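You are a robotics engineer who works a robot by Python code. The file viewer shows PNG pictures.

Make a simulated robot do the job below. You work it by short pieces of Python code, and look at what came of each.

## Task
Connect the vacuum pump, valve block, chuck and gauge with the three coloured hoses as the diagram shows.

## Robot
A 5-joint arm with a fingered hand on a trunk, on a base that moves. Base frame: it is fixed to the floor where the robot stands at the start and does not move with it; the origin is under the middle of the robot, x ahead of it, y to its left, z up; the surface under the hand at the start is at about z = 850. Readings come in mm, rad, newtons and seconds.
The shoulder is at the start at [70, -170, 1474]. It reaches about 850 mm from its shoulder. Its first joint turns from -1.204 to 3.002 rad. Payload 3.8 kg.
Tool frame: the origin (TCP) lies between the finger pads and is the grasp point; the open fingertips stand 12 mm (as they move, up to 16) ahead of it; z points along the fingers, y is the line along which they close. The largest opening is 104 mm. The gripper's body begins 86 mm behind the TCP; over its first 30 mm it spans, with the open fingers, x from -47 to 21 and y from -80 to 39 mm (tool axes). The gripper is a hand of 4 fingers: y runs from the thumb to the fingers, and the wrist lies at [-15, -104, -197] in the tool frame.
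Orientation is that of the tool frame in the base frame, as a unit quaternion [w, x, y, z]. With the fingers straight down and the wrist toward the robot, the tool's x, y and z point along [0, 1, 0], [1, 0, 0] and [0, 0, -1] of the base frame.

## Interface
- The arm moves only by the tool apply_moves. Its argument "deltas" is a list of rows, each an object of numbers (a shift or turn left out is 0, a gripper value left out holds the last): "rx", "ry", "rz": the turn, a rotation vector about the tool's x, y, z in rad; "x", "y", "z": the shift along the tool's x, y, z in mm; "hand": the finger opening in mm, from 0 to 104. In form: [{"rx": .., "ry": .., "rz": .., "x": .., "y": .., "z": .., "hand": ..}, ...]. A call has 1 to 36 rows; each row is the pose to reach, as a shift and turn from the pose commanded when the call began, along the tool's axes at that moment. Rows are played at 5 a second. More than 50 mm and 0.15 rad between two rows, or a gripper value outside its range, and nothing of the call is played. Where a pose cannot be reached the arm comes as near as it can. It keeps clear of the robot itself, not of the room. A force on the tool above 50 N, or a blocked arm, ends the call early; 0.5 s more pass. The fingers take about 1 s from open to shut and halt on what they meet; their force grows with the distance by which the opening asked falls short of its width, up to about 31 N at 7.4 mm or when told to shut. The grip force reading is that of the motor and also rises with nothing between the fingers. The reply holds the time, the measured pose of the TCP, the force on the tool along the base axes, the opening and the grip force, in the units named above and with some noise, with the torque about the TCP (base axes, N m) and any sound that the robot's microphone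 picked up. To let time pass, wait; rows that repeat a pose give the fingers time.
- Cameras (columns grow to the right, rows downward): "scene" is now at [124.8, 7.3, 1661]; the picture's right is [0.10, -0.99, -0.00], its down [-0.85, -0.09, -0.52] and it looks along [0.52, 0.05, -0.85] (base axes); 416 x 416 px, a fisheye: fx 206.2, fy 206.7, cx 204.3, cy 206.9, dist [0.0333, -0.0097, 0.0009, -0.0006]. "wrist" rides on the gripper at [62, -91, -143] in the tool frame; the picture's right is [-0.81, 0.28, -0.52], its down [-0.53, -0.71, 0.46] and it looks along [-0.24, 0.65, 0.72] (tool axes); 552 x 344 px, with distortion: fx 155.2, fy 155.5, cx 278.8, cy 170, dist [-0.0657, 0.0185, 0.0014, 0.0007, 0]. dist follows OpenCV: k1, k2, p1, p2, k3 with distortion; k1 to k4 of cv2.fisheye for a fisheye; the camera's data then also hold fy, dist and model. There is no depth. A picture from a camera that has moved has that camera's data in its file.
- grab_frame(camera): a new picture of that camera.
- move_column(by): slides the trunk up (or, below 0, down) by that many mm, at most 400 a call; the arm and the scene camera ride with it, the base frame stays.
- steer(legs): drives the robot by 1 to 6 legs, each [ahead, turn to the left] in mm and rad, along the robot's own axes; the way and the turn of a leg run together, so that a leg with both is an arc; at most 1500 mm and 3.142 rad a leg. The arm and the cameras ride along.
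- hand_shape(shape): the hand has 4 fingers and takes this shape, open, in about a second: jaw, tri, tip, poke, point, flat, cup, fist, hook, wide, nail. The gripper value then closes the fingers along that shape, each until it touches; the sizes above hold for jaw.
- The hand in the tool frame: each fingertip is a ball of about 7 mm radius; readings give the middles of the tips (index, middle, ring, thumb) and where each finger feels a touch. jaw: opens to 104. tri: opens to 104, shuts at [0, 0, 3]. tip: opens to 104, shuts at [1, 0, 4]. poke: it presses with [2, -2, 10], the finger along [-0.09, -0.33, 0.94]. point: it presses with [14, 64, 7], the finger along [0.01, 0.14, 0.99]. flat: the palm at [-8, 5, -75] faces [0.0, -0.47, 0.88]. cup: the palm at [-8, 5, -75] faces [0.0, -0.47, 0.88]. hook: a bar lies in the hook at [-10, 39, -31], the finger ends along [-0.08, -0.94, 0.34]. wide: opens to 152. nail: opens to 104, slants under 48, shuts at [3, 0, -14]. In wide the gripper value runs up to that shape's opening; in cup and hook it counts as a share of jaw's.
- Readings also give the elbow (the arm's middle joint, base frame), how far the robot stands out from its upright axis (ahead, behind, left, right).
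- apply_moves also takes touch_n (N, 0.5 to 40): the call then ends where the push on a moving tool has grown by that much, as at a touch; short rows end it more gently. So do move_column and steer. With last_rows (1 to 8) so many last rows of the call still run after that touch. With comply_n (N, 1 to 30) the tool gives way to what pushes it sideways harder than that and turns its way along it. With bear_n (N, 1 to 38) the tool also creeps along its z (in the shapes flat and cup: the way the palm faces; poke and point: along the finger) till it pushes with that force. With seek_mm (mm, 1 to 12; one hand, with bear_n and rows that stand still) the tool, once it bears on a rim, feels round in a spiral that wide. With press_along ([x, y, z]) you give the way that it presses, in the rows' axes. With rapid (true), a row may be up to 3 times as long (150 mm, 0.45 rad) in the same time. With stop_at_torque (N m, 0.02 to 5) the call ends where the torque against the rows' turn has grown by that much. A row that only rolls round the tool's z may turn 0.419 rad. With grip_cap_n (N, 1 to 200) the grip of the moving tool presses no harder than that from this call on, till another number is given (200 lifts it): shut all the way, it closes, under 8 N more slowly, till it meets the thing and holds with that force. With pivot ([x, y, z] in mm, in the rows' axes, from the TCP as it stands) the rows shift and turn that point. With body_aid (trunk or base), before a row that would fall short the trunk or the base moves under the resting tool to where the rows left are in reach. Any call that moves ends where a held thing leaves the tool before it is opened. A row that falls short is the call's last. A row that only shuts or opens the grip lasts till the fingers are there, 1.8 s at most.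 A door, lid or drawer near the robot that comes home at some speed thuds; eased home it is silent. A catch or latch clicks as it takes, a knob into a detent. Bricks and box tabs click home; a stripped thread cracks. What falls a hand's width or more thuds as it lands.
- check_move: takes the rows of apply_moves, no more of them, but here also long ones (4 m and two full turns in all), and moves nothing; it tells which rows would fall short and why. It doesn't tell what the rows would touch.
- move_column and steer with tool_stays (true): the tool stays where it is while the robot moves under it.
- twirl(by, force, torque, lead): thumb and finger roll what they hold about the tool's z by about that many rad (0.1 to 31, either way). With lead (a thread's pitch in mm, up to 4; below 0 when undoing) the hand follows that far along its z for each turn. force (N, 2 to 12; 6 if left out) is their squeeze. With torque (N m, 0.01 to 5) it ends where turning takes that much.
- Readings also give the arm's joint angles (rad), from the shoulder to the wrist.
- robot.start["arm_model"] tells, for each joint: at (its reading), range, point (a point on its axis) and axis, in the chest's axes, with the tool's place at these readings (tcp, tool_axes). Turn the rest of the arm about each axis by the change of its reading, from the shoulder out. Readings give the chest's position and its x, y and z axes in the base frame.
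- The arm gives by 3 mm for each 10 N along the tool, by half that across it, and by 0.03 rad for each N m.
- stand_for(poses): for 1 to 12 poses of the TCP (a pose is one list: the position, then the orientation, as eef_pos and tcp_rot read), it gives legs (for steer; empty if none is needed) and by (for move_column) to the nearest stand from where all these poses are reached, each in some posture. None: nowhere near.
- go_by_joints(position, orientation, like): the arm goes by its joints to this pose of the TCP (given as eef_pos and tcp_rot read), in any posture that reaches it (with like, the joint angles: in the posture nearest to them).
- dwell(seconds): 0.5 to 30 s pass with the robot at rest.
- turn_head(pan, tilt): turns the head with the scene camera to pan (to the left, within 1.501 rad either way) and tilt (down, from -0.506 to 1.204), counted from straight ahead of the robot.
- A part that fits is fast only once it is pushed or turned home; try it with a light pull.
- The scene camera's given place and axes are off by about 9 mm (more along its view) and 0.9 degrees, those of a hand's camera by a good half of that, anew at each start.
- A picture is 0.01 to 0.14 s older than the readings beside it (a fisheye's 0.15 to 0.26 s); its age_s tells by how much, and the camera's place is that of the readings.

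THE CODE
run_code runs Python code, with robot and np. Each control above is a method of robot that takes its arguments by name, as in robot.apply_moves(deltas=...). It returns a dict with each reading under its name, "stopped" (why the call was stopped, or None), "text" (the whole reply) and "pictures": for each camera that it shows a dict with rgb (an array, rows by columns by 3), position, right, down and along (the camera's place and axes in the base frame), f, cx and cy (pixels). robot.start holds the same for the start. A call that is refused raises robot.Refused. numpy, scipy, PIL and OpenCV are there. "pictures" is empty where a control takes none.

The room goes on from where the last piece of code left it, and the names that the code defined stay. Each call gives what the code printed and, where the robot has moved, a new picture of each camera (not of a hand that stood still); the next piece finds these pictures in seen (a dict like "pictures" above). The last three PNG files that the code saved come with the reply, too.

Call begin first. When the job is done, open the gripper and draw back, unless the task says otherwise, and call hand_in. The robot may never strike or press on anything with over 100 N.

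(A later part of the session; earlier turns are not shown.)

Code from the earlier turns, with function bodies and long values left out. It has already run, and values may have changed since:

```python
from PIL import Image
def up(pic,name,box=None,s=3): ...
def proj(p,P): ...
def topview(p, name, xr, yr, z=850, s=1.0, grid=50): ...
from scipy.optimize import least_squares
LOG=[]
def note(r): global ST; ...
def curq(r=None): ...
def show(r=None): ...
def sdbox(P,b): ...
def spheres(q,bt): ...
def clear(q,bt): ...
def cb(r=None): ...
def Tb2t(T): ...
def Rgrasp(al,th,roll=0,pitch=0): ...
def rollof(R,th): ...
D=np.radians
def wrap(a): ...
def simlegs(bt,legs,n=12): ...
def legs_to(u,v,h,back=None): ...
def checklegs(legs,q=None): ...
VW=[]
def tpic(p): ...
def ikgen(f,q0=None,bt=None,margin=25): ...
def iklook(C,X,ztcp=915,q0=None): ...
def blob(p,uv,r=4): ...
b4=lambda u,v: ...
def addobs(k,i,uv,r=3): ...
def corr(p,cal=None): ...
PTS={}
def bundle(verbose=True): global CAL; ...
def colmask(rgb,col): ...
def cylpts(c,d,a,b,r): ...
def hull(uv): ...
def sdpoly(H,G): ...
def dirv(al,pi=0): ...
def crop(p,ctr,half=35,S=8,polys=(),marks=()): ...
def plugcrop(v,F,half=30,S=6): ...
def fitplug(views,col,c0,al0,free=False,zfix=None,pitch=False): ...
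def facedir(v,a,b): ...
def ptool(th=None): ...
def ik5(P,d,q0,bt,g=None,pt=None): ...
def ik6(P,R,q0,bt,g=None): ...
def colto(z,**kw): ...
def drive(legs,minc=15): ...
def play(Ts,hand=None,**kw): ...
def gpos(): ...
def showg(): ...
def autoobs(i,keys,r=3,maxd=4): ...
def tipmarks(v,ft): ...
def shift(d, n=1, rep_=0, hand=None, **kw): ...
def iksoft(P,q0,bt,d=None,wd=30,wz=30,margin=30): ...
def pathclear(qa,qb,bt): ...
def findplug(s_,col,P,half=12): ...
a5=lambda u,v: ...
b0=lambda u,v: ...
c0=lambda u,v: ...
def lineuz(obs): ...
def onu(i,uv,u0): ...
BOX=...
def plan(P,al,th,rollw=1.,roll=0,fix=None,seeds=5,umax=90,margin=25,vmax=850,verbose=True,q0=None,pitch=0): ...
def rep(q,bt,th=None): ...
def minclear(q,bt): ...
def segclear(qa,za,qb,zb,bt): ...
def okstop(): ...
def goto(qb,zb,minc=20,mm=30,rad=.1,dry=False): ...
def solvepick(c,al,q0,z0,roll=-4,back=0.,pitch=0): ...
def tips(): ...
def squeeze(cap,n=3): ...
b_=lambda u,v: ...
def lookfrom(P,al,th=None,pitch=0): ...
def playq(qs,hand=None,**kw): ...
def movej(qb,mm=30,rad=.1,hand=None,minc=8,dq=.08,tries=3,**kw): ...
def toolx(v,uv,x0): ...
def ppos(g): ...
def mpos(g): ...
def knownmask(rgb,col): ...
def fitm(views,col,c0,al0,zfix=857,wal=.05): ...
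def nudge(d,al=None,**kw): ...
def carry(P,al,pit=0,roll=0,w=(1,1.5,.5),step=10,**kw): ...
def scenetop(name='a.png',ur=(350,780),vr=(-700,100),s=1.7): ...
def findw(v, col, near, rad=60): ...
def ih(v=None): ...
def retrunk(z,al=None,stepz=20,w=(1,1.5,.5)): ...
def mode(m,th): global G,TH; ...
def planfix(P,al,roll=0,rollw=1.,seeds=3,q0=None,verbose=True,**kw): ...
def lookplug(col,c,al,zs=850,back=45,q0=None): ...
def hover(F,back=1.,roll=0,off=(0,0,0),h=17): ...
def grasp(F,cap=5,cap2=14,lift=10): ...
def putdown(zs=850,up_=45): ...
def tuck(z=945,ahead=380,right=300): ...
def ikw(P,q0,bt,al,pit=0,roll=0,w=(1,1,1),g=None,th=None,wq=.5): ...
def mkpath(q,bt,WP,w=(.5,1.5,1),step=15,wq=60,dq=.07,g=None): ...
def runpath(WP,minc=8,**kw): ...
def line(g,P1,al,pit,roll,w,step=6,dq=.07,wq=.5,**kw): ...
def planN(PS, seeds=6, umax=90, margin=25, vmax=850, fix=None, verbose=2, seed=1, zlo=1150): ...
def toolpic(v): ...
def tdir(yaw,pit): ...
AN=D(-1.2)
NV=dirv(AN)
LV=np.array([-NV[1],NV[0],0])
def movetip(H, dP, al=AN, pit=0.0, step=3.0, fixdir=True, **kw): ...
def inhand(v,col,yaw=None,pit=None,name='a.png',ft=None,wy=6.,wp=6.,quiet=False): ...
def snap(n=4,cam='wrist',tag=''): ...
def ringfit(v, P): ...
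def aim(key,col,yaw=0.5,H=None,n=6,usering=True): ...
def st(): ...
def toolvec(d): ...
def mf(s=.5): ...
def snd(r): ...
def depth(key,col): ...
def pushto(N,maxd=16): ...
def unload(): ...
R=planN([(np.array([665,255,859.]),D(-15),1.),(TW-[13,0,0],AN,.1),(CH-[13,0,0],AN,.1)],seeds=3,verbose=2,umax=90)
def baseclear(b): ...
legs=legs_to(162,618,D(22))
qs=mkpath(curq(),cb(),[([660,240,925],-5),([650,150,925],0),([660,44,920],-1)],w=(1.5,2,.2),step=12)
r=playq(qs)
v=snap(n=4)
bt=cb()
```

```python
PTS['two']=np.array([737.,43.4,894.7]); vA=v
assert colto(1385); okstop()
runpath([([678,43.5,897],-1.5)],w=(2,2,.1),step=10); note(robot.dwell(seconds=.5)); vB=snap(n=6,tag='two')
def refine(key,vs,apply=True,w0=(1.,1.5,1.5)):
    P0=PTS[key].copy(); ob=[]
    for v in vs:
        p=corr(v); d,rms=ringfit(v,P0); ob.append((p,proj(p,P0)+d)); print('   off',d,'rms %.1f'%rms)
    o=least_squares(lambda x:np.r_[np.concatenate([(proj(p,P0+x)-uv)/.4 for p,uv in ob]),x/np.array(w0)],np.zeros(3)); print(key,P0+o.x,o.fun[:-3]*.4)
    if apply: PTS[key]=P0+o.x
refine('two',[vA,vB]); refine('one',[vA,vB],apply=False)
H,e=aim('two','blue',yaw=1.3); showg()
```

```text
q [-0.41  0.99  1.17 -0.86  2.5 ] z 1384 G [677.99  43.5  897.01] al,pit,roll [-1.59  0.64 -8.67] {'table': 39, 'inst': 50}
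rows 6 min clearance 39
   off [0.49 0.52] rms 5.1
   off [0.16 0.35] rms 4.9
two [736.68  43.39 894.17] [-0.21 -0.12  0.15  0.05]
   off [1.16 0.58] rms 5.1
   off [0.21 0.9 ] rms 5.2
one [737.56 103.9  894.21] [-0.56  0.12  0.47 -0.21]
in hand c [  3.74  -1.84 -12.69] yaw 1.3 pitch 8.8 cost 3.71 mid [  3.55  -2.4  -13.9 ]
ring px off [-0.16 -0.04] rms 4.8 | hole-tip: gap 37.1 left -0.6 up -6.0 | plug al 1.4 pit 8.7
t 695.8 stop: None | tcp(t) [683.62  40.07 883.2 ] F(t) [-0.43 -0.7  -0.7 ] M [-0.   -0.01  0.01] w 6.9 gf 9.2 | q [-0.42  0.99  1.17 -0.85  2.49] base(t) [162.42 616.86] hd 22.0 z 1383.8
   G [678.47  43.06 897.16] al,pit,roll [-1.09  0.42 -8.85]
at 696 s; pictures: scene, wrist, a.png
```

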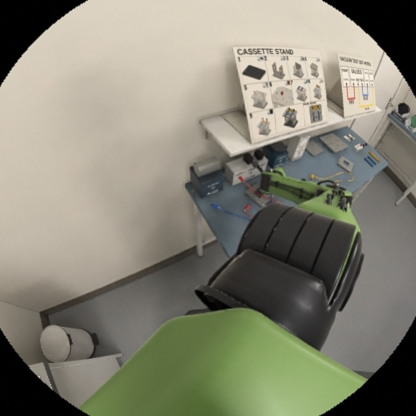

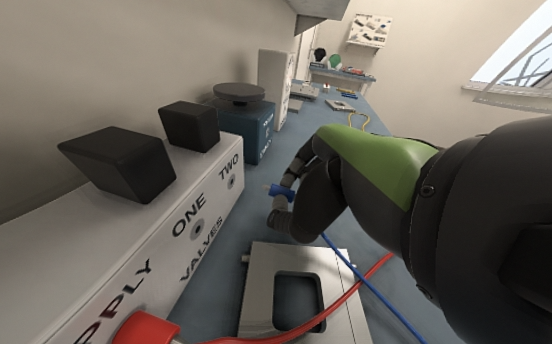

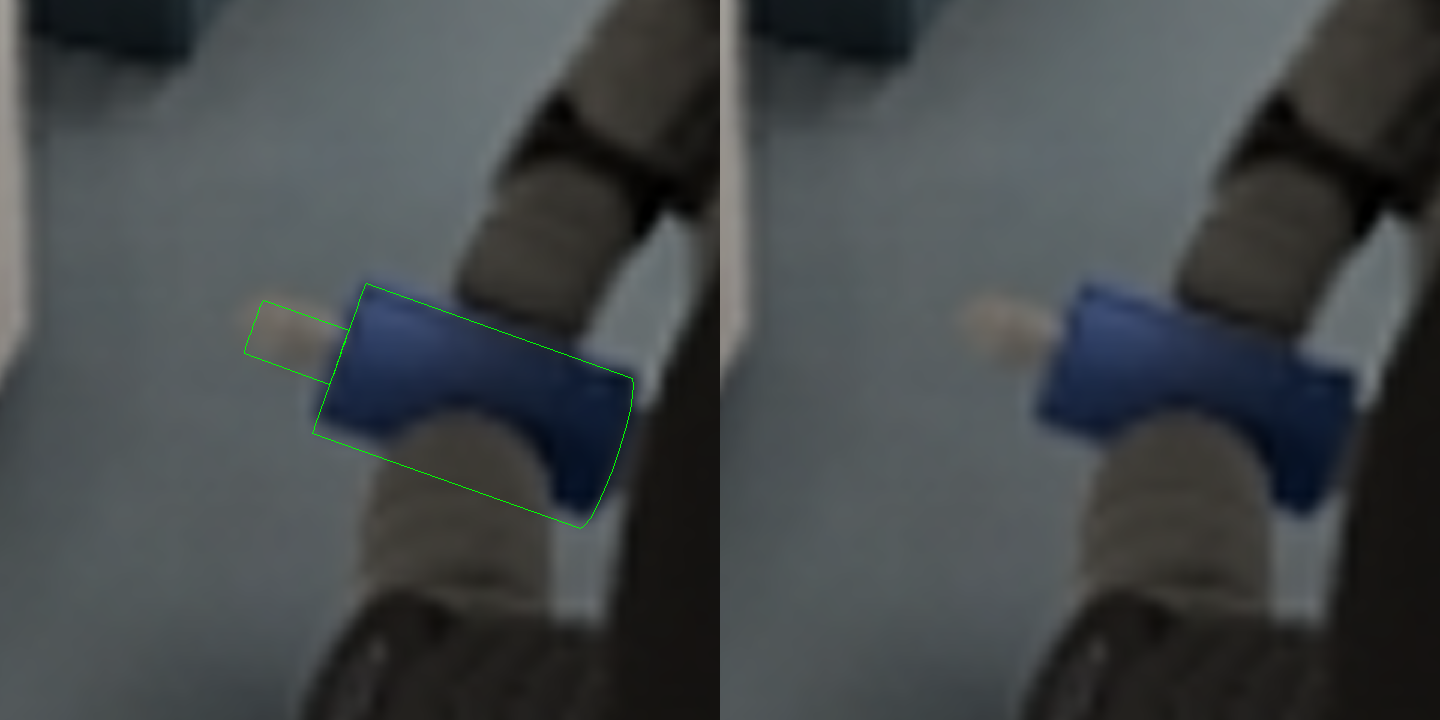

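```python
squeeze(30,2)
H,e=aim('two','blue',yaw=.5)
r=movetip(H,e-14*NV,step=4); okstop(); note(robot.dwell(seconds=.5))
H,e=aim('two','blue',yaw=.5)
r=movetip(H,e-4*NV,step=3); okstop(); note(robot.dwell(seconds=.5))
H,e=aim('two','blue',yaw=.5,usering=False); showg(); tips(); print(clear(curq(),cb()))
```

```text
w 7.0 gf 13.2 tips [[3.2, 9.6, -13.3], [-7.8, -2.5, -59.0], [4.1, -12.2, -15.4]] touch [[3.4, 5.8, -12.6], None, None, [3.6, -7.9, -13.7]]
in hand c [  3.12  -0.77 -11.47] yaw 0.5 pitch 9.1 cost 2.56 mid [  3.65  -1.3  -14.35]
ring px off [-0.15 -0.02] rms 5.0 | hole-tip: gap 37.1 left 1.0 up -5.0 | plug al 0.7 pit 9.2
in hand c [  2.46  -0.76 -11.3 ] yaw 0.5 pitch 6.5 cost 2.39 mid [  3.15  -1.3  -14.25]
ring px off [-1.22  0.47] rms 5.6 | hole-tip: gap 14.6 left 1.4 up 1.9 | plug al -2.0 pit -2.6
in hand c [  2.53  -0.74 -11.48] yaw 0.5 pitch 6.3 cost 2.21 mid [  3.15  -1.3  -14.25]
ring px off [-1.21  0.72] rms 9.2 | hole-tip: gap 2.6 left -0.9 up 0.8 | plug al -1.1 pit -0.3
t 700.1 stop: None | tcp(t) [715.59  41.99 883.6 ] F(t) [-0.52  1.   -0.2 ] M [0.02 0.   0.01] w 6.5 gf 13.6 | q [-0.16  0.92  1.02 -0.95  2.19] base(t) [163.07 615.92] hd 22.0 z 1383.6
   G [712.23  45.73 897.92] al,pit,roll [ -2.85  -6.31 -11.63]
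   w 6.5 gf 13.6 tips [[3.2, 9.6, -13.3], [-7.8, -2.5, -59.0], [3.1, -12.2, -15.2]] touch [[2.5, 5.3, -13.5], None, None, [3.3, -7.7, -14.7]]
{'table': 38.717433383587036, 'shelf': 49.946845181112096, 'wall': 97.6438555993866, 'inst': 14.797338134138727, 'gauge': 186.41135173269538, 'lever': 31.797338134138727, 'disc': 54.359707543024825, 'pump': 83.11531453803869, 'motor': 68.66581923791063, 'brk': 90.80846486240068}
at 700 s; pictures: scene, wrist, a.png
```

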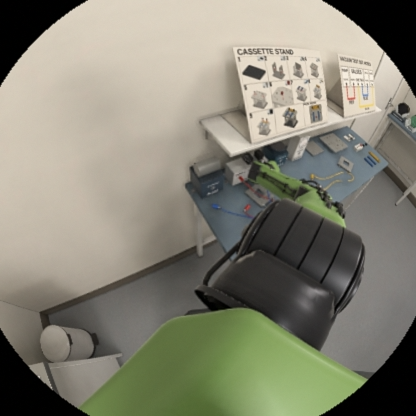

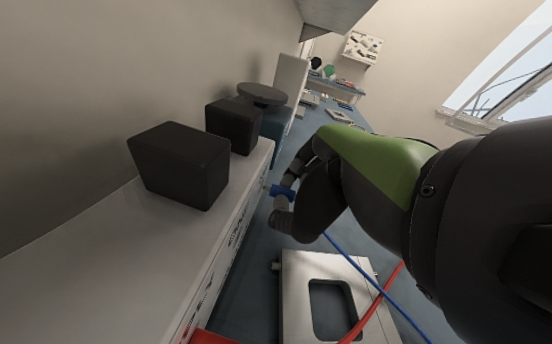

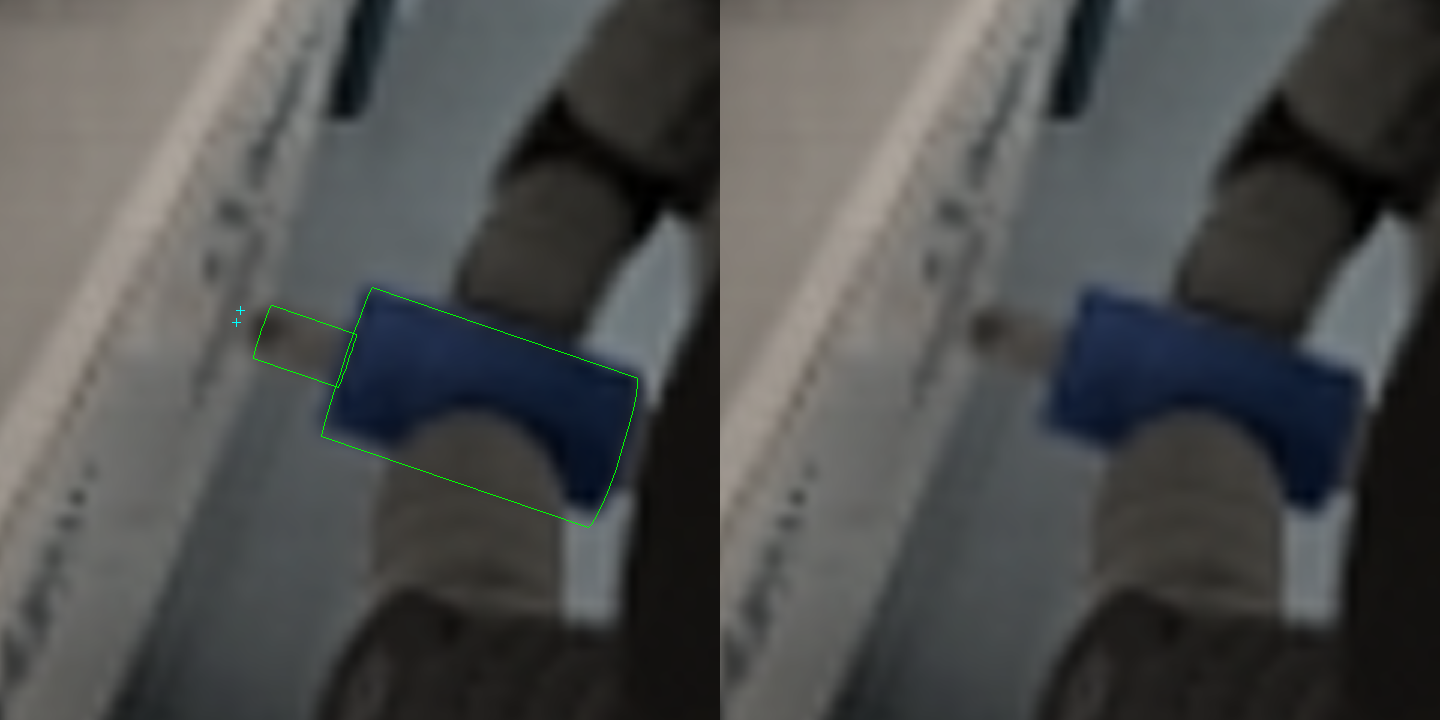

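```python
r=movetip(H,1.5*NV-.5*LV+[0,0,.5],step=1,fixdir=False); okstop()
pushto(5,8); depth('two','blue')
pushto(10.5,6); depth('two','blue')
H2,e=aim('two','blue',yaw=.5,usering=False); tips()
```

```text
push 2.1 [-1.41 -0.64 -0.17] []
   push 3.7 [-2.19 -0.85  0.05] []
   push 5.0 [-3.4  -1.24 -0.68] []
   push 6.0 [-4.35 -1.58  0.04] []
   push 7.0 [-5.67  0.1  -0.74] []
   body front beyond panel -5.4 c in hand [  1.56  -1.44 -13.38]
   push 2.1 [-7.51  0.55  0.18] []
   push 3.5 [-8.82 -0.54 -0.55] []
   push 4.5 [-10.55   0.66  -0.71] []
   body front beyond panel -5.0 c in hand [  1.43  -1.44 -13.58]
in hand c [  1.44  -1.44 -13.59] yaw 0.5 pitch 2.7 cost 3.21 mid [  2.8  -2.  -14.4]
ring px off [0.62 0.68] rms 8.8 | hole-tip: gap -2.9 left 0.7 up 1.3 | plug al -2.1 pit -3.7
   w 6.3 gf 30.2 tips [[4.1, 8.8, -13.9], [-7.8, -2.5, -59.0], [1.5, -12.8, -14.9]] touch [[3.0, 5.8, -13.0], None, None, [3.7, -8.3, -13.0]]
at 713 s; pictures: scene, wrist, a.png
```

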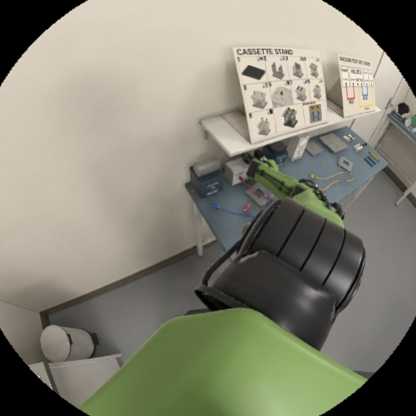

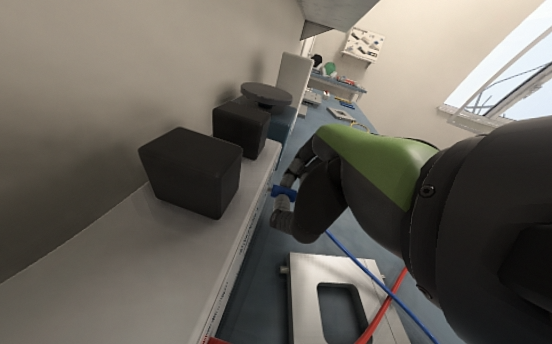

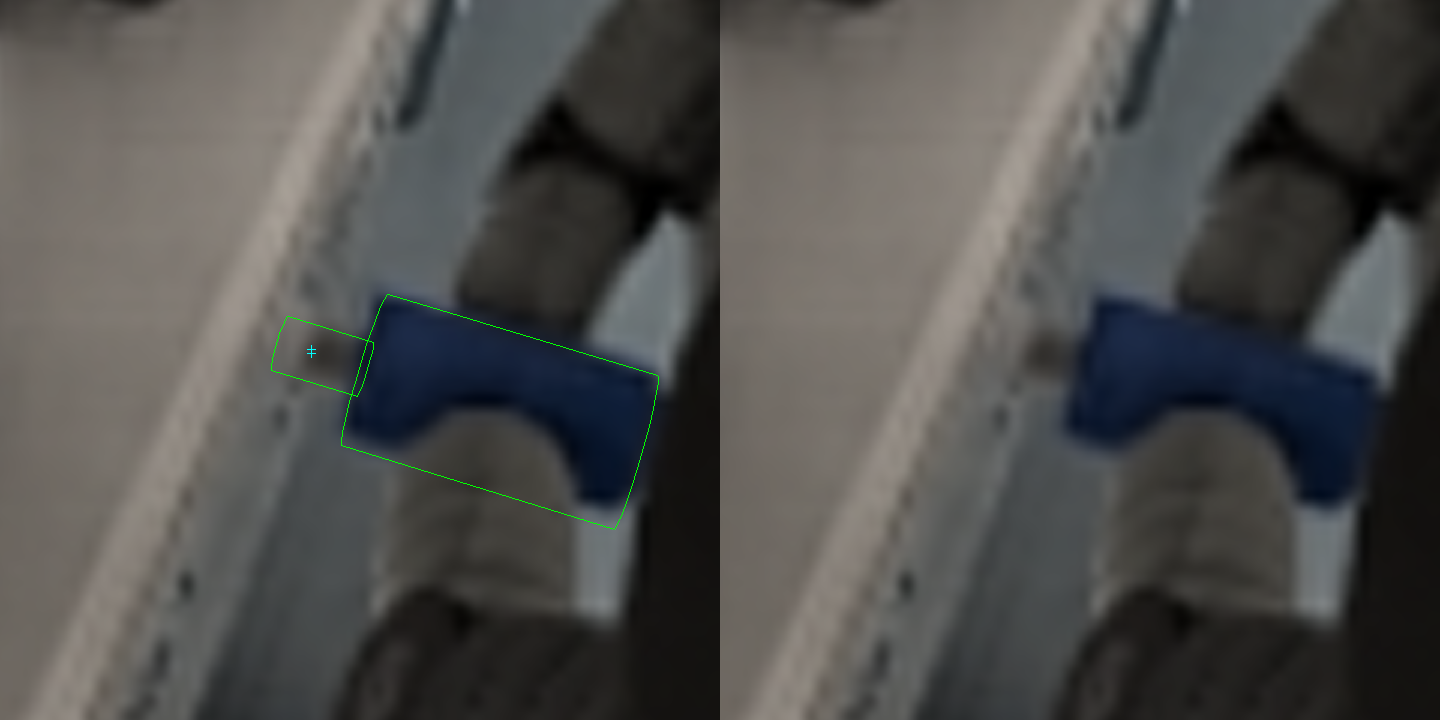

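```python
r=movetip(H,.5*NV,pit=D(2.),step=1); print(mf())
pushto(15,9); depth('two','blue')
H2,e=aim('two','blue',yaw=.5,usering=False); tips(); print(clear(curq(),cb()))
```

```text
[-10.52   0.94  -1.13]
   push 1.9 [-8.53  1.47 -0.8 ] ['heard: snap']
   push 4.8 [-11.92   2.42  -1.17] []
   push 6.2 [-14.86   2.23   0.14] []
   push 7.2 [-16.19   2.95  -0.67] []
   body front beyond panel -0.5 c in hand [  1.33  -1.35 -13.79]
in hand c [  1.35  -1.35 -13.8 ] yaw 0.5 pitch -1.1 cost 2.76 mid [  3.85  -1.9  -14.25]
ring px off [0.08 1.31] rms 20.3 | hole-tip: gap -7.5 left -0.3 up 1.4 | plug al -2.5 pit -5.3
   w 6.5 gf 29.9 tips [[4.1, 8.8, -13.9], [-7.8, -2.5, -59.0], [3.6, -12.6, -14.6]] touch [[2.3, 5.7, -13.3], None, None, [4.4, -7.7, -14.5]]
{'table': 36.0108366713099, 'shelf': 47.106589998510046, 'wall': 90.5679075352781, 'inst': 3.8075547412122432, 'gauge': 184.72006092523375, 'lever': 20.807554741212243, 'disc': 49.46270005620691, 'pump': 85.55274240784549, 'motor': 70.54548838064791, 'brk': 89.09212295498241}
at 721 s; pictures: scene, wrist, a.png
```

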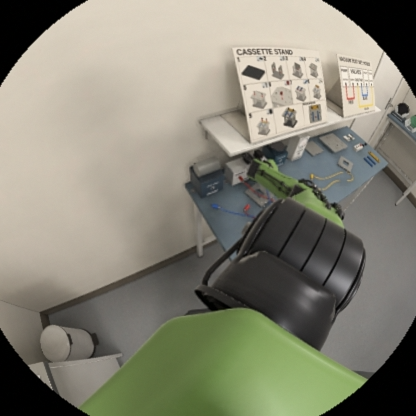

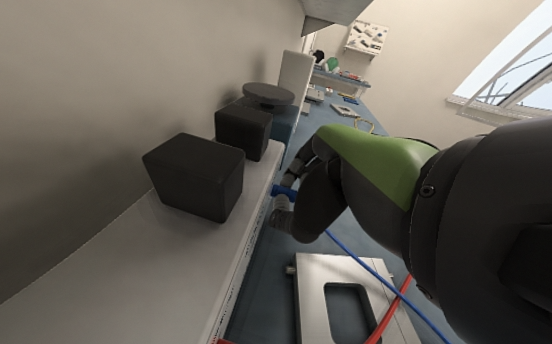

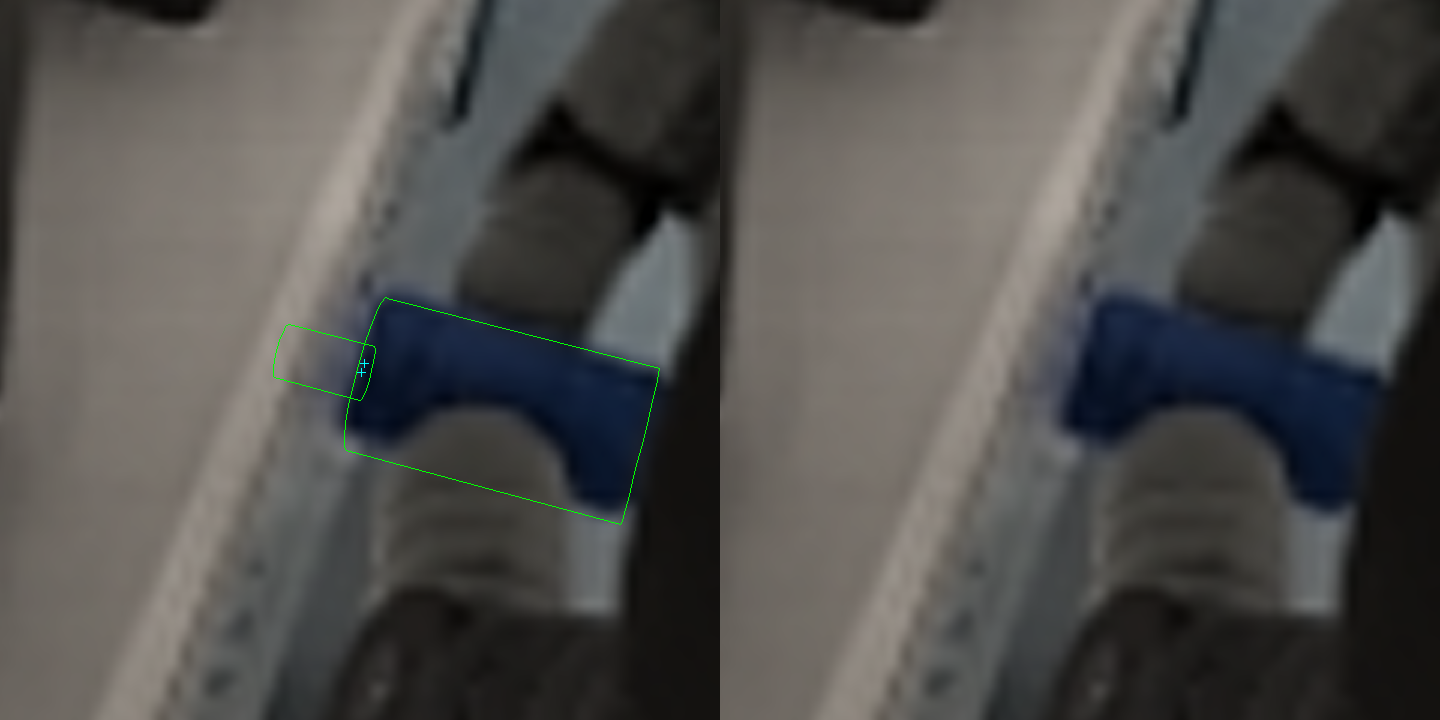

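```python
for l in LOG:
    if l['time_s']>560 and 'heard' in l['text']: print(l['time_s'],[x for x in l['text'].split('\n') if 'heard' in x])
unload()
r=movetip(H,-2.5*NV,step=1.3,fixdir=False); print(mf()); depth('two','blue');
```

```text
597.4 ['heard: snap']
716.3 ['heard: snap']
   unload [-10.97   1.5   -0.59]
   unload [-4.66 -0.18  0.2 ]
   unload [-1.63 -0.79  0.19]
[ 2.05  0.83 -0.43]
   body front beyond panel 0.7 c in hand [  3.57  -0.41 -11.26]
at 726 s; pictures: scene, wrist
```

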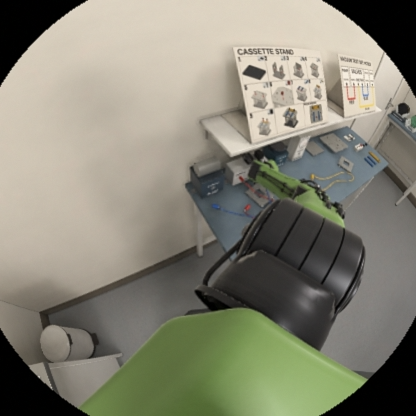

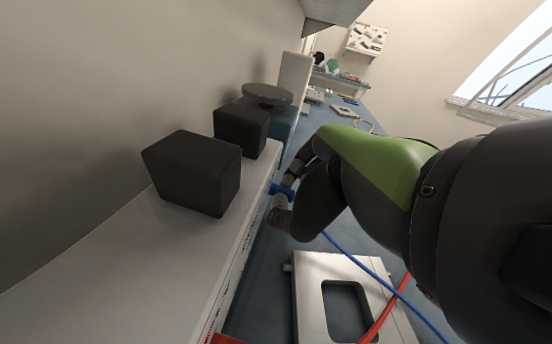

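```python
def release(key):
    r=movetip(H,1.*NV,step=1,fixdir=False); note(robot.apply_moves(deltas=[{'hand':28.}]*2)); tips()
    r=movetip(H,-4*NV+[0,0,14],step=4,fixdir=False,touch_n=3.); okstop()
    r=movetip(H,-32*NV+[0,0,16],step=6,fixdir=False,touch_n=3.); okstop(); note(robot.dwell(seconds=1.))
    v=snap(n=5,tag=key+' done'); p=corr(v); P=PTS[key]
    Image.fromarray(np.hstack([crop(p,proj(p,P-15*NV),35,9,[hull(proj(p,cylpts(P,NV,-25,0,7)))]),crop(p,proj(p,P-15*NV),35,9)])).save('a.png')
release('two')
bt=cb(); q=ikw([600,130,975],curq(),bt,15,0,0,w=(.5,.5,.2)); rep(q,bt); assert movej(q); okstop()
q=ikw([560,260,985],curq(),bt,30,0,5,w=(.5,.5,.2)); rep(q,bt); assert movej(q); okstop(); note(robot.dwell(seconds=.5))
v=snap(n=4); up(v,'b.png',s=2); topview(corr(v),'c.png',(420,760),(0,420),855,2.3,50); print(findw(v,'blue',np.array([675,310,857.]),70))
```

```text
w 28.2 gf 0.1 tips [[1.7, 20.7, -14.1], [-9.3, -3.6, -47.3], [1.6, -22.4, -14.9]] touch None
  q [-0.91  1.27  1.87 -1.49  2.65] z 1384 G [600. 130. 975.] al,pit,roll [  5.03 -13.4  -25.04] {}
  q [-0.99  1.31  2.26 -1.57  2.65] z 1384 G [560. 260. 985.] al,pit,roll [ 19.9  -15.55 -11.85] {}
[(array([678.9 , 321.95, 857.  ]), np.float64(39.77220409181791), 325.5)]
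at 736 s; pictures: scene, wrist, a.png, b.png, c.png
```

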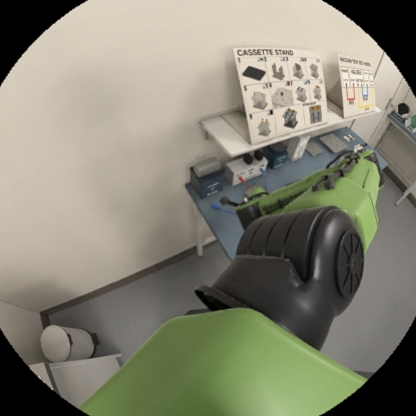

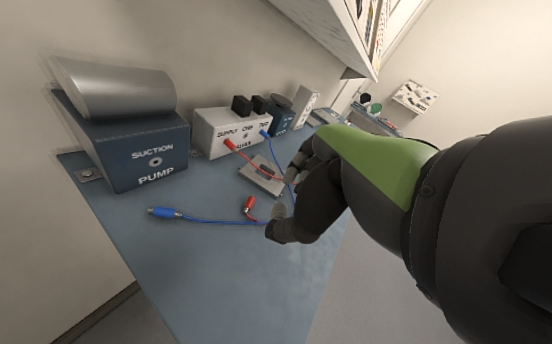

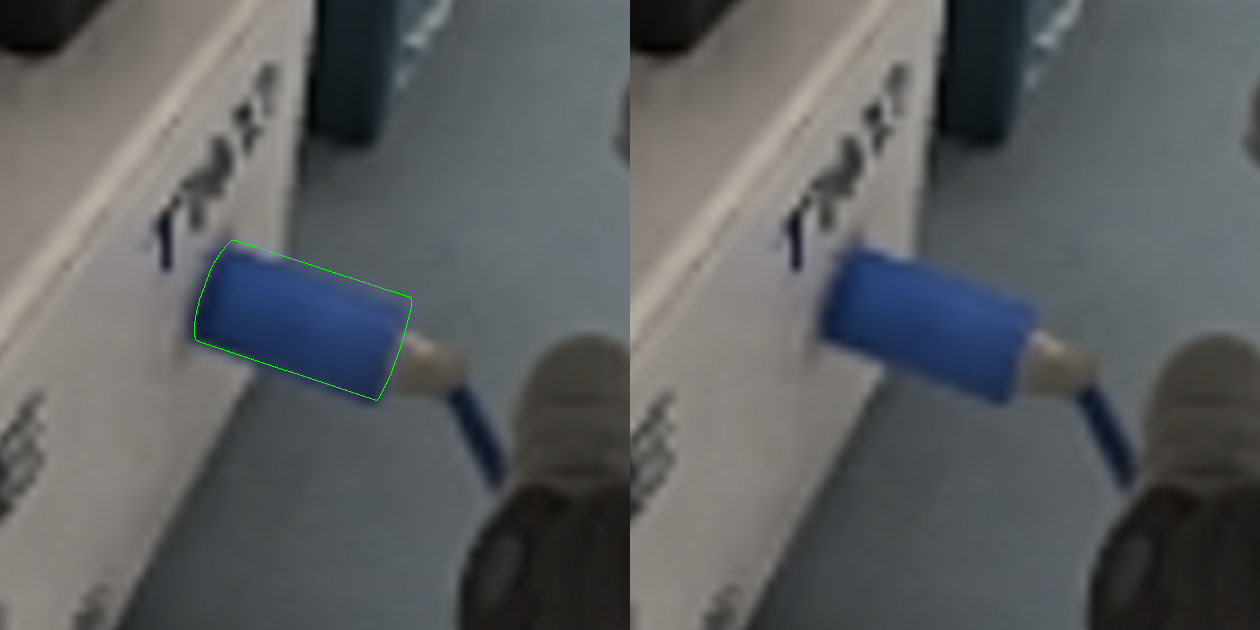

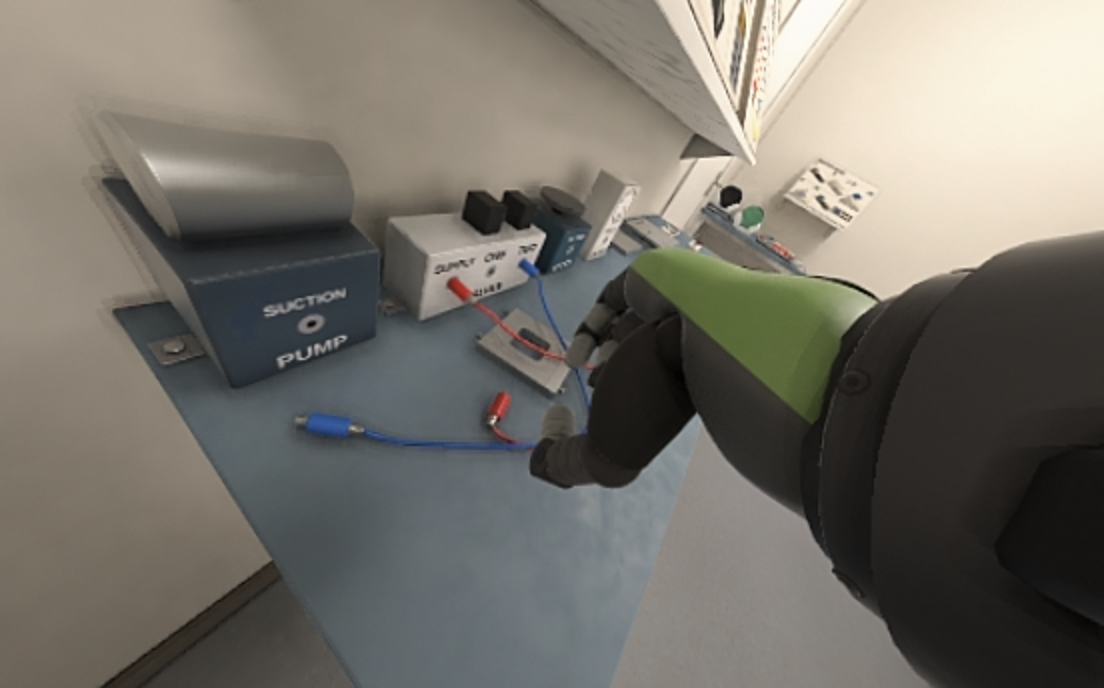

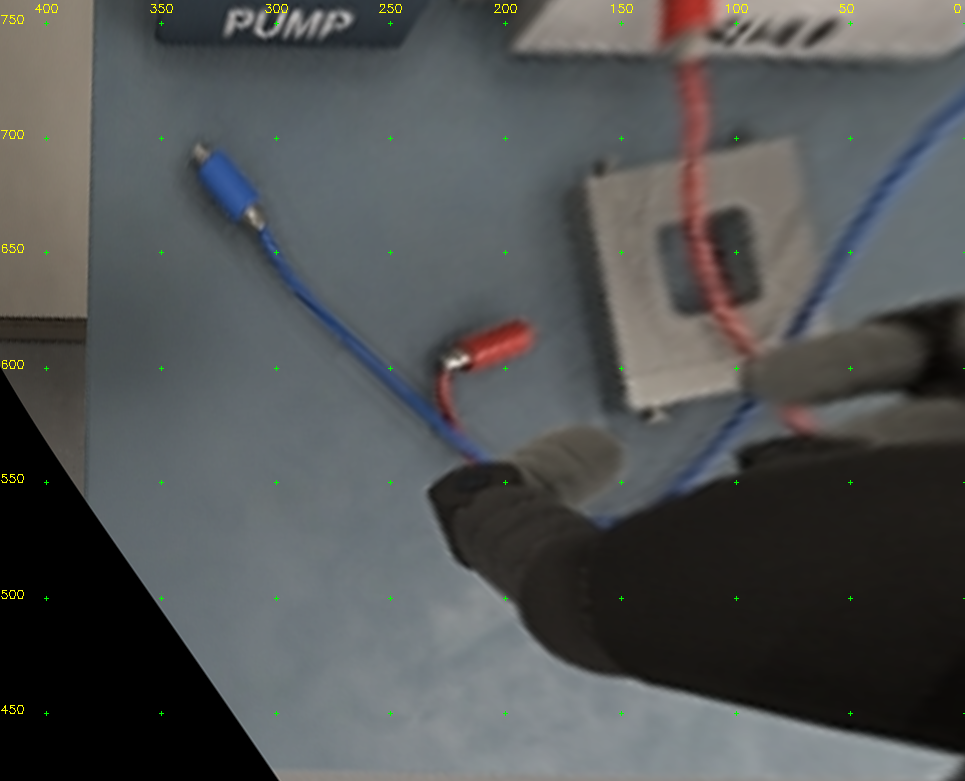

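```python
CH=PTS['chuck'].copy()
R=planN([(np.array([679,322,859.]),D(39),1.),(CH-[55,0,0],AN,.15),(CH-[11,0,0],AN,.3)],seeds=5,verbose=3,umax=75)
```

```text
c9.9 base 140 608 -6.0
  q [ 0.15  0.19  1.83 -1.22  1.  ] z 1251 G [679.01 321.91 858.99] al,pit,roll [39.02  0.01  0.14] {'table': 5, 'inst': 25, 'pump': 25, 'motor': 38}
  q [ 0.64  0.7   0.86 -0.89  1.38] z 1234 G [680.05 -86.46 894.39] al,pit,roll [-1.21 -0.   -6.7 ] {'table': 38, 'inst': 48, 'disc': 53}
  q [ 0.96  0.65  0.55 -0.88  1.23] z 1195 G [723.96 -86.44 894.42] al,pit,roll [-1.2   0.   -0.63] {'table': 41, 'shelf': 50, 'inst': 4, 'gauge': 50, 'lever': 52, 'disc': 9}
at 736 s; pictures: none, as the robot has not moved
```

```python
PS=[(np.array([679,322,859.]),D(39),1.),(CH-[55,0,0],AN,.15),(CH-[11,0,0],AN,.3)]
for fx in ({0:75,1:450},{0:95,1:520},{0:130,1:570}):
    Rr=planN(PS,seeds=3,verbose=1,fix=fx)
q,b=R[0][1][2]; T,S=spheres(q,b); print(np.c_[S[:10],sdbox(S[:10,:3],BOX['disc'])-S[:10,3],sdbox(S[:10,:3],BOX['inst'])-S[:10,3]])
```

```text
c20.0 base 75 450 27.3
  q [-0.04  0.63  2.03 -1.49  1.73] z 1217 G [679.04 321.8  859.08] al,pit,roll [39.03  0.    0.45] {'table': 5, 'inst': 25, 'pump': 25, 'motor': 38}
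  q [-0.13  0.92  0.92 -0.85  2.3 ] z 1380 G [680.03 -86.47 894.36] al,pit,roll [-1.2   0.01 -8.75] {'table': 36, 'inst': 48, 'disc': 53}
  q [ 0.27  0.85  0.43 -0.59  2.03] z 1394 G [724.   -86.41 894.42] al,pit,roll [-1.21  0.02 -3.33] {'table': 40, 'shelf': 45, 'inst': 4, 'gauge': 51, 'lever': 46, 'disc': 9}
c15.5 base 95 520 13.9
  q [ 0.07  0.47  1.99 -1.42  1.43] z 1215 G [679.02 321.81 859.04] al,pit,roll [39.03  0.01  0.42] {'table': 5, 'inst': 25, 'pump': 25, 'motor': 38}
  q [ 0.15  0.89  0.93 -0.84  1.94] z 1327 G [680.06 -86.46 894.36] al,pit,roll [-1.21  0.   -8.41] {'table': 36, 'inst': 48, 'disc': 53}
  q [ 0.55  0.8   0.45 -0.63  1.69] z 1338 G [724.01 -86.43 894.4 ] al,pit,roll [-1.21  0.   -2.5 ] {'table': 40, 'shelf': 52, 'inst': 4, 'gauge': 51, 'lever': 48, 'disc': 9}
c12.5 base 130 570 2.6
  q [ 0.1   0.32  1.97 -1.35  1.19] z 1223 G [679.01 321.81 859.03] al,pit,roll [39.04  0.02  0.38] {'table': 5, 'inst': 25, 'pump': 25, 'motor': 38}
  q [ 0.37  0.8   0.94 -0.85  1.65] z 1290 G [680.05 -86.46 894.38] al,pit,roll [-1.21 -0.   -7.86] {'table': 37, 'inst': 48, 'disc': 53}
  q [ 0.7   0.72  0.51 -0.7   1.46] z 1294 G [724.02 -86.44 894.4 ] al,pit,roll [-1.21 -0.   -2.08] {'table': 40, 'shelf': 53, 'inst': 4, 'gauge': 51, 'lever': 49, 'disc': 9}
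[[ 718.59    5.54 1034.51   24.     65.94   79.52]
 [ 691.06    0.17 1039.25   20.     80.61   95.16]
 [ 625.54   20.62 1045.89   50.    104.47  106.58]
 [ 647.71  -14.27 1007.47   42.     63.37   71.89]
 [ 667.46  -55.1   971.3    42.     29.15   34.42]
 [ 678.25 -100.57  949.72   36.     23.75   21.55]
 [ 709.26 -121.48  927.02   17.     11.74    6.74]
 [ 682.78 -121.08  912.94   20.     35.22   30.22]
 [ 701.83  -41.24  932.63   22.     14.27    9.17]
 [ 715.7   -51.82  906.25   13.      9.3     4.3 ]]
at 736 s; pictures: none, as the robot has not moved
```

```python
R=planN(PS,seeds=3,verbose=1,fix={0:135,1:565,2:D(3)})
bt=cb(); q=ikw([520,330,985],curq(),bt,60,0,0,w=(.5,.5,.2)); rep(q,bt); assert movej(q); okstop()
legs=legs_to(135,565,D(3)); print(legs,checklegs(legs)); r=drive(legs); assert r; show(); okstop()
note(robot.turn_head(pan=-0.65,tilt=0.9))
o=planfix([679,322,859],D(39),q0=R[0][1][0][0])
```

```text
c20.6 base 132 567 3.0
  q [ 0.1   0.33  2.   -1.38  1.2 ] z 1217 G [679.   321.79 859.03] al,pit,roll [39.04  0.02  0.4 ] {'table': 5, 'inst': 25, 'pump': 25, 'motor': 38}
  q [ 0.34  0.81  0.96 -0.86  1.68] z 1293 G [680.05 -86.46 894.37] al,pit,roll [-1.21 -0.   -7.96] {'table': 37, 'inst': 48, 'disc': 53}
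  q [ 0.67  0.72  0.53 -0.7   1.49] z 1303 G [724.03 -86.44 894.4 ] al,pit,roll [-1.21 -0.   -2.16] {'table': 40, 'shelf': 53, 'inst': 4, 'gauge': 51, 'lever': 48, 'disc': 9}
  q [-1.03  1.38  2.41 -1.37  1.47] z 1388 G [521.01 329.43 983.2 ] al,pit,roll [ 96.92 -51.24   9.71] {}
[[0, 0.7130332319952171], [-58.23384619690363, 0], [0, -1.044635746462002]] {'table': 138, 'shelf': 1, 'wall': 157, 'inst': 140, 'gauge': 442, 'lever': 248, 'disc': 346, 'pump': 133, 'motor': 130, 'brk': 164, 'leg': 34, 'cab': 248, 'edge': 54, 'wallb': 338}
NOT MOVED base {'table': 138, 'shelf': 1, 'wall': 157, 'inst': 140, 'gauge': 442, 'lever': 248, 'disc': 346, 'pump': 133, 'motor': 130, 'brk': 164, 'leg': 34, 'cab': 248, 'edge': 54, 'wallb': 338}
Traceback (most recent call last):
  File "code148", line 3, in <module>
    legs=legs_to(135,565,D(3)); print(legs,checklegs(legs)); r=drive(legs); assert r; show(); okstop()
                                                                                   ^
AssertionError
at 740 s; pictures: scene, wrist
```

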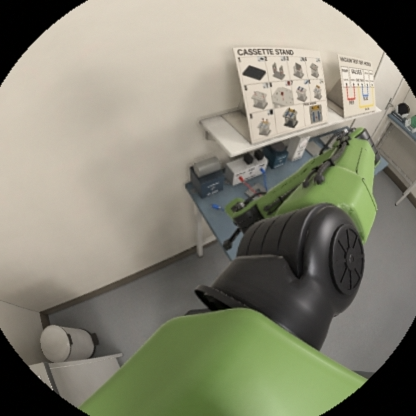

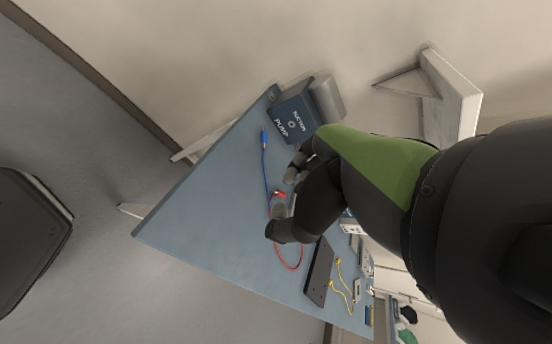

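```python
print(clear(curq(),cb()))
qT=np.array([-0.2,0.4,2.05,-1.2,1.2]); bt=cb(); 
for z in (1388,1360): b=bt.copy(); b[3]=z; rep(qT,b)
goto(qT,1388,dry=True)
print(checklegs(legs,qT))
```

```text
{'table': 137.8837912978271, 'shelf': 103.1497903666336, 'wall': 265.888715557163, 'inst': 175.21485916377773, 'gauge': 513.1431339023283, 'lever': 261.5161113152015, 'disc': 390.08402031354456, 'pump': 169.1423025078817, 'motor': 167.1609106831137, 'brk': 173.69815065216017}
  q [-0.2   0.4   2.05 -1.2   1.2 ] z 1388 G [681.92 520.84 954.  ] al,pit,roll [62.95 -6.19  0.32] {}
  q [-0.2   0.4   2.05 -1.2   1.2 ] z 1360 G [681.92 520.84 926.  ] al,pit,roll [62.95 -6.19  0.32] {}
goto: clearance 71, 2 steps
{'table': 101, 'shelf': 91, 'wall': 106, 'inst': 69, 'gauge': 438, 'lever': 185, 'disc': 310, 'pump': 64, 'motor': 72, 'brk': 120, 'leg': 34, 'cab': 248, 'edge': 54, 'wallb': 338}
at 740 s; pictures: none, as the robot has not moved
```

```python
goto(qT,1388); legs=legs_to(135,565,D(3)); r=drive(legs); assert r; show(); okstop()
note(robot.turn_head(pan=-0.65,tilt=0.9))
o=planfix([679,322,859],D(39),q0=R[0][1][0][0])
F=lookplug('blue',np.array([679,322.]),D(39),q0=R[0][1][0][0])
F=hover(F,back=2.); showg()
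```

```text
goto: clearance 71, 2 steps
t 749.2 stop: None | tcp(t) [598.3  306.23 938.3 ] F(t) [ 0.54 -0.28  0.3 ] M [ 0.01 -0.    0.  ] w 28.2 gf 0.1 | q [-0.2   0.4   2.05 -1.2   1.2 ] base(t) [135.35 565.23] hd 2.9 z 1385.3
  c9.7 q [ 0.11  0.33  2.02 -1.41  1.2 ] base 132 566 3 z1207 al,pit,roll [39.01  0.    0.07] {'table': 5, 'inst': 25, 'pump': 25, 'motor': 38}
  c9.7 q [ 0.11  0.33  2.02 -1.41  1.2 ] base 132 566 3 z1207 al,pit,roll [39.01  0.    0.07] {'table': 5, 'inst': 25, 'pump': 25, 'motor': 38}
goto: clearance 22, 2 steps
found [(array([679., 324., 857.]), 40, 309.5)]
{'c': array([677.08, 322.79, 857.  ]), 'al': 0.6734233166148005, 'L': 25.0, 'r': 7.0, 'pitch': 0.0, 'rms': 0.097} 38.58431386773024
  q [ 0.11  0.34  2.07 -1.46  1.2 ] z 1194 G [675.52 321.54 859.  ] al,pit,roll [38.58 -0.   -0.  ] {'table': 5, 'inst': 29, 'pump': 29, 'motor': 42}
goto: clearance 29, 2 steps
hover fit [678.06 322.95 857.  ] 38.5 0.117 d [ 0.34 -0.01  0.  ]
t 758.5 stop: None | tcp(t) [680.52 324.31 861.  ] F(t) [-0.05 -0.82  0.1 ] M [0.02 0.03 0.01] w 28.2 gf 0.1 | q [ 0.12  0.34  2.07 -1.47  1.2 ] base(t) [135.57 565.27] hd 2.9 z 1209.1
   G [676.16 321.72 875.3 ] al,pit,roll [38.7  -0.3   0.01]
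at 759 s; pictures: scene, wrist, a.png
```

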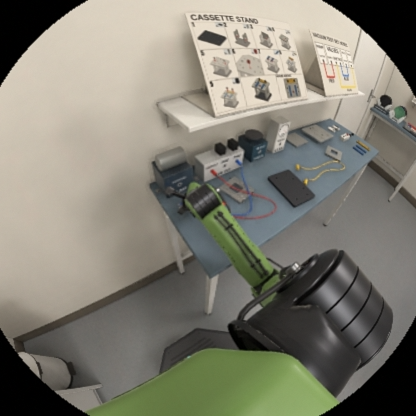

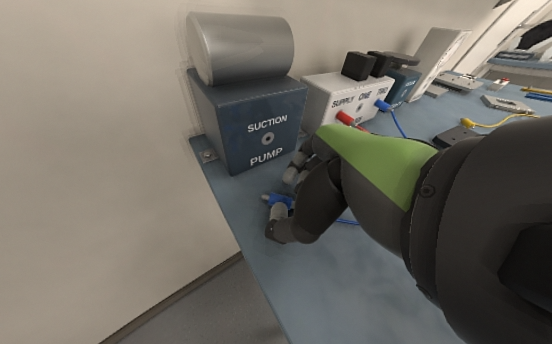

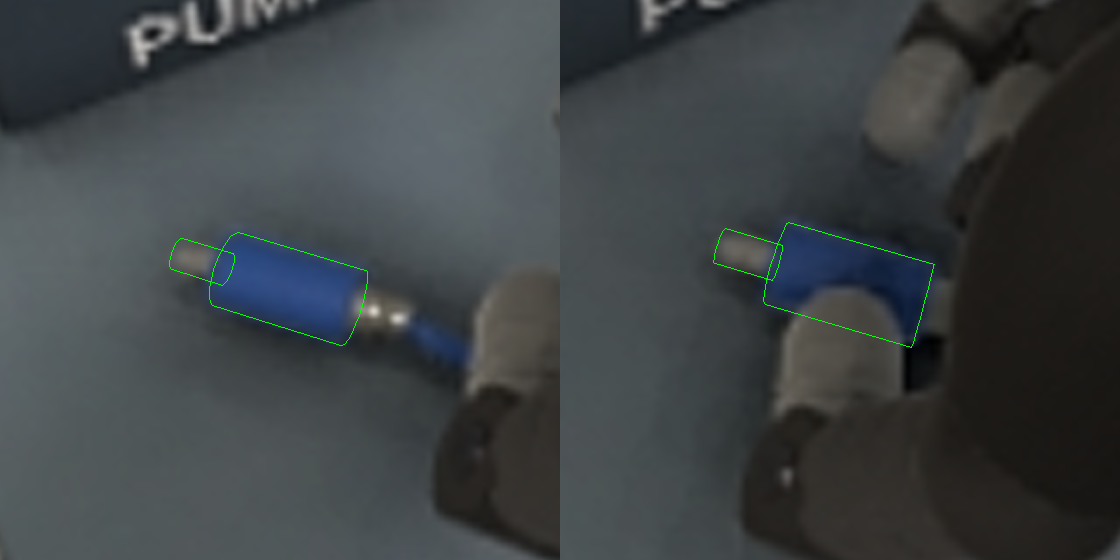

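```python
refine('pump',[VW[105],F['v'],VW[-1]]+[a for a in VW[-30:] if a['tag']=='hover'][:1],w0=(3,3,3))
note(robot.apply_moves(deltas=[{'hand':24.}]*2))
grasp(F,cap2=24)
n0=len(VW)
for i in (n0-2,n0-1): a=inhand(VW[i],'blue',pit=0,name=None,ft=VW[i]['ft'])
YAW=a['yaw']
assert colto(cb()[3]+72); okstop(); tips()
qs=mkpath(curq(),cb(),[([655,285,945],33),([635,160,950],18),([645,30,945],4),([665,-86,920],-1)],w=(1,2,.15),step=14)
```

```text
off [-0.05 -0.21] rms 6.5
   off [ 0.19 -0.14] rms 6.3
   off [ 0.27 -1.03] rms 5.7
   off [-0.02 -0.22] rms 7.3
pump [742.   299.76 894.18] [-0.11  0.1  -0.12 -0.28 -0.08  0.54  0.03 -0.28]
t 762.0 stop: the force on the tool changed by as much as was asked; the commanded pose is now the measured one | tcp(t) [680.91 325.55 844.5 ] F(t) [ 1.05 -0.33  2.1 ] M [ 0.03  0.06 -0.03] w 24.2 gf 0.1 | q [ 0.13  0.34  2.08 -1.49  1.2 ] base(t) [135.37 565.96] hd 2.9 z 1187.7
   G [676.52 322.95 858.79] al,pit,roll [38.69 -0.2  -0.04]
   w 24.2 gf 0.1 tips [[3.0, 18.3, -14.5], [-9.3, -3.6, -47.3], [1.9, -20.0, -14.7]] touch [None, None, None, [-1.9, -22.3, -7.0]]
   w 9.8 gf 5.7 tips [[2.4, 11.6, -13.6], [-8.5, -3.4, -56.3], [3.1, -13.7, -16.3]] touch [[2.1, 7.6, -13.1], None, None, [2.2, -8.7, -14.6]]
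   w 7.9 gf 11.0 tips [[3.6, 9.7, -14.8], [-9.1, -1.8, -57.5], [1.6, -13.0, -15.4]] touch [[4.4, 4.7, -13.0], None, None, [2.0, -8.0, -13.9]]
t 766.7 stop: None | tcp(t) [681.31 324.17 853.5 ] F(t) [-0.04  0.85  1.1 ] M [-0.02  0.03  0.01] w 7.9 gf 11.0 | q [ 0.12  0.34  2.08 -1.48  1.2 ] base(t) [136.1  565.62] hd 2.9 z 1199.1
   G [676.92 321.56 867.79] al,pit,roll [38.69 -0.2  -0.04]
in hand c [  3.32  -0.55 -11.93] yaw -3.3 pitch -0.0 cost 2.47 mid [  2.75  -1.05 -14.95]
in hand c [  3.18  -1.16 -11.64] yaw 1.3 pitch 0.0 cost 1.48 mid [  2.6   -1.65 -15.1 ]
   w 7.9 gf 11.0 tips [[3.6, 9.7, -14.8], [-9.0, -1.3, -59.1], [1.6, -13.0, -15.4]] touch [[4.6, 4.8, -13.1], None, None, [1.7, -8.4, -13.9]]
  q [ 0.05  0.45  2.14 -1.49  1.33] z 1272 G [655. 285. 945.] al,pit,roll [33.77 -0.88 -2.09] {'pump': 59}
  q [-0.06  0.78  2.06 -1.47  1.72] z 1272 G [635. 160. 950.] al,pit,roll [17.03 -1.18 -8.01] {'shelf': 57}
  q [-0.02  0.93  1.74 -1.34  1.89] z 1272 G [645.  30. 945.] al,pit,roll [  3.38  -0.25 -12.42] {'shelf': 58}
  q [ 0.19  0.91  1.23 -1.01  1.78] z 1272 G [664.99 -86.   920.  ] al,pit,roll [ -1.55   0.56 -12.77] {'table': 59}
rows 33 min clearance 40
at 768 s; pictures: scene, wrist, b.png
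```

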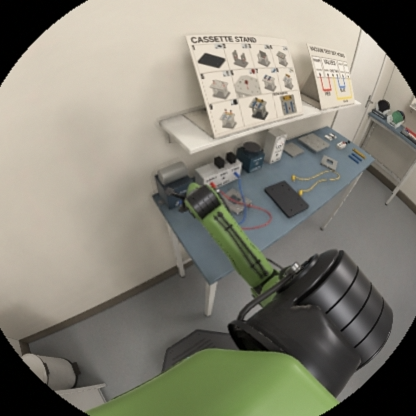

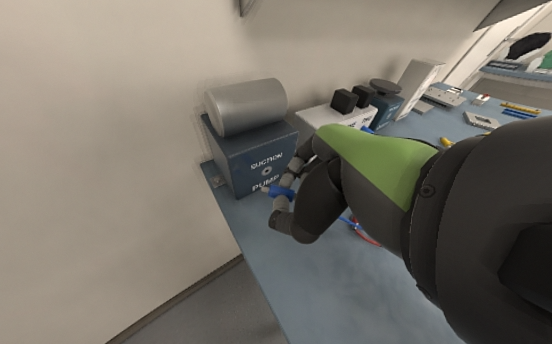

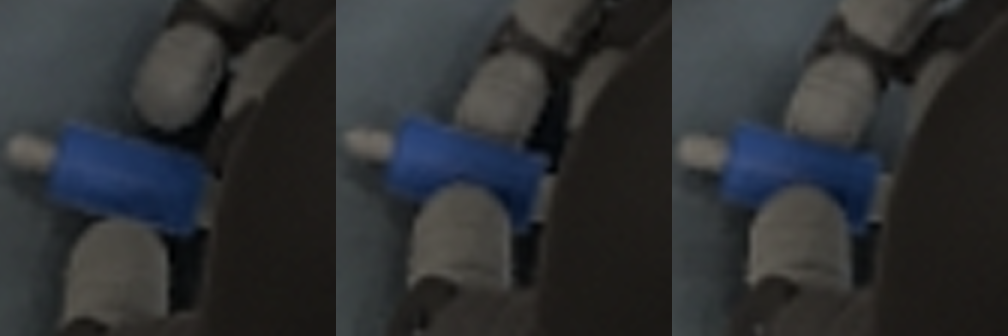

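```python
r=playq(qs[:22]); assert r; okstop(); tips(); im1=scenetop(None,(380,800),(-250,420),1.2); a1=ih()
qs2=mkpath(curq(),cb(),[([665,-86,920],-1)],w=(1,2,.15),step=14)
r=playq(qs2); assert r; okstop(); note(robot.dwell(seconds=.5)); showg(); tips()
vA=snap(n=5); up(vA,'b.png',s=2); H=inhand(vA,'blue',yaw=1.)
im2=scenetop(None,(380,800),(-250,420),1.2); Image.fromarray(np.hstack([im1,im2])).save('c.png')
```

```text
w 7.9 gf 10.8 tips [[3.6, 9.7, -14.8], [-9.0, -1.3, -59.1], [3.8, -13.2, -15.1]] touch [[4.0, 4.9, -12.9], None, None, [2.7, -7.8, -14.0]]
  q [ 0.19  0.91  1.22 -1.01  1.78] z 1272 G [664.99 -86.   920.  ] al,pit,roll [ -1.4    0.56 -12.82] {'table': 59}
rows 11 min clearance 57
t 776.3 stop: None | tcp(t) [670.1  -89.51 905.4 ] F(t) [-0.35 -0.1  -0.1 ] M [ 0.02  0.03 -0.02] w 7.9 gf 10.8 | q [ 0.19  0.9   1.22 -1.01  1.78] base(t) [135.6  565.05] hd 2.9 z 1272.0
   G [665.05 -85.56 919.16] al,pit,roll [ -1.63   0.24 -12.62]
   w 7.9 gf 10.8 tips [[3.6, 9.7, -14.8], [-9.0, -1.3, -59.1], [3.8, -13.2, -15.1]] touch [[4.3, 5.2, -13.0], None, None, [3.9, -7.3, -13.6]]
in hand c [  3.9   -1.2  -10.88] yaw 1.0 pitch 6.1 cost 2.57 mid [  3.7   -1.75 -14.95]
at 776 s; pictures: scene, wrist, b.png, a.png, c.png
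```

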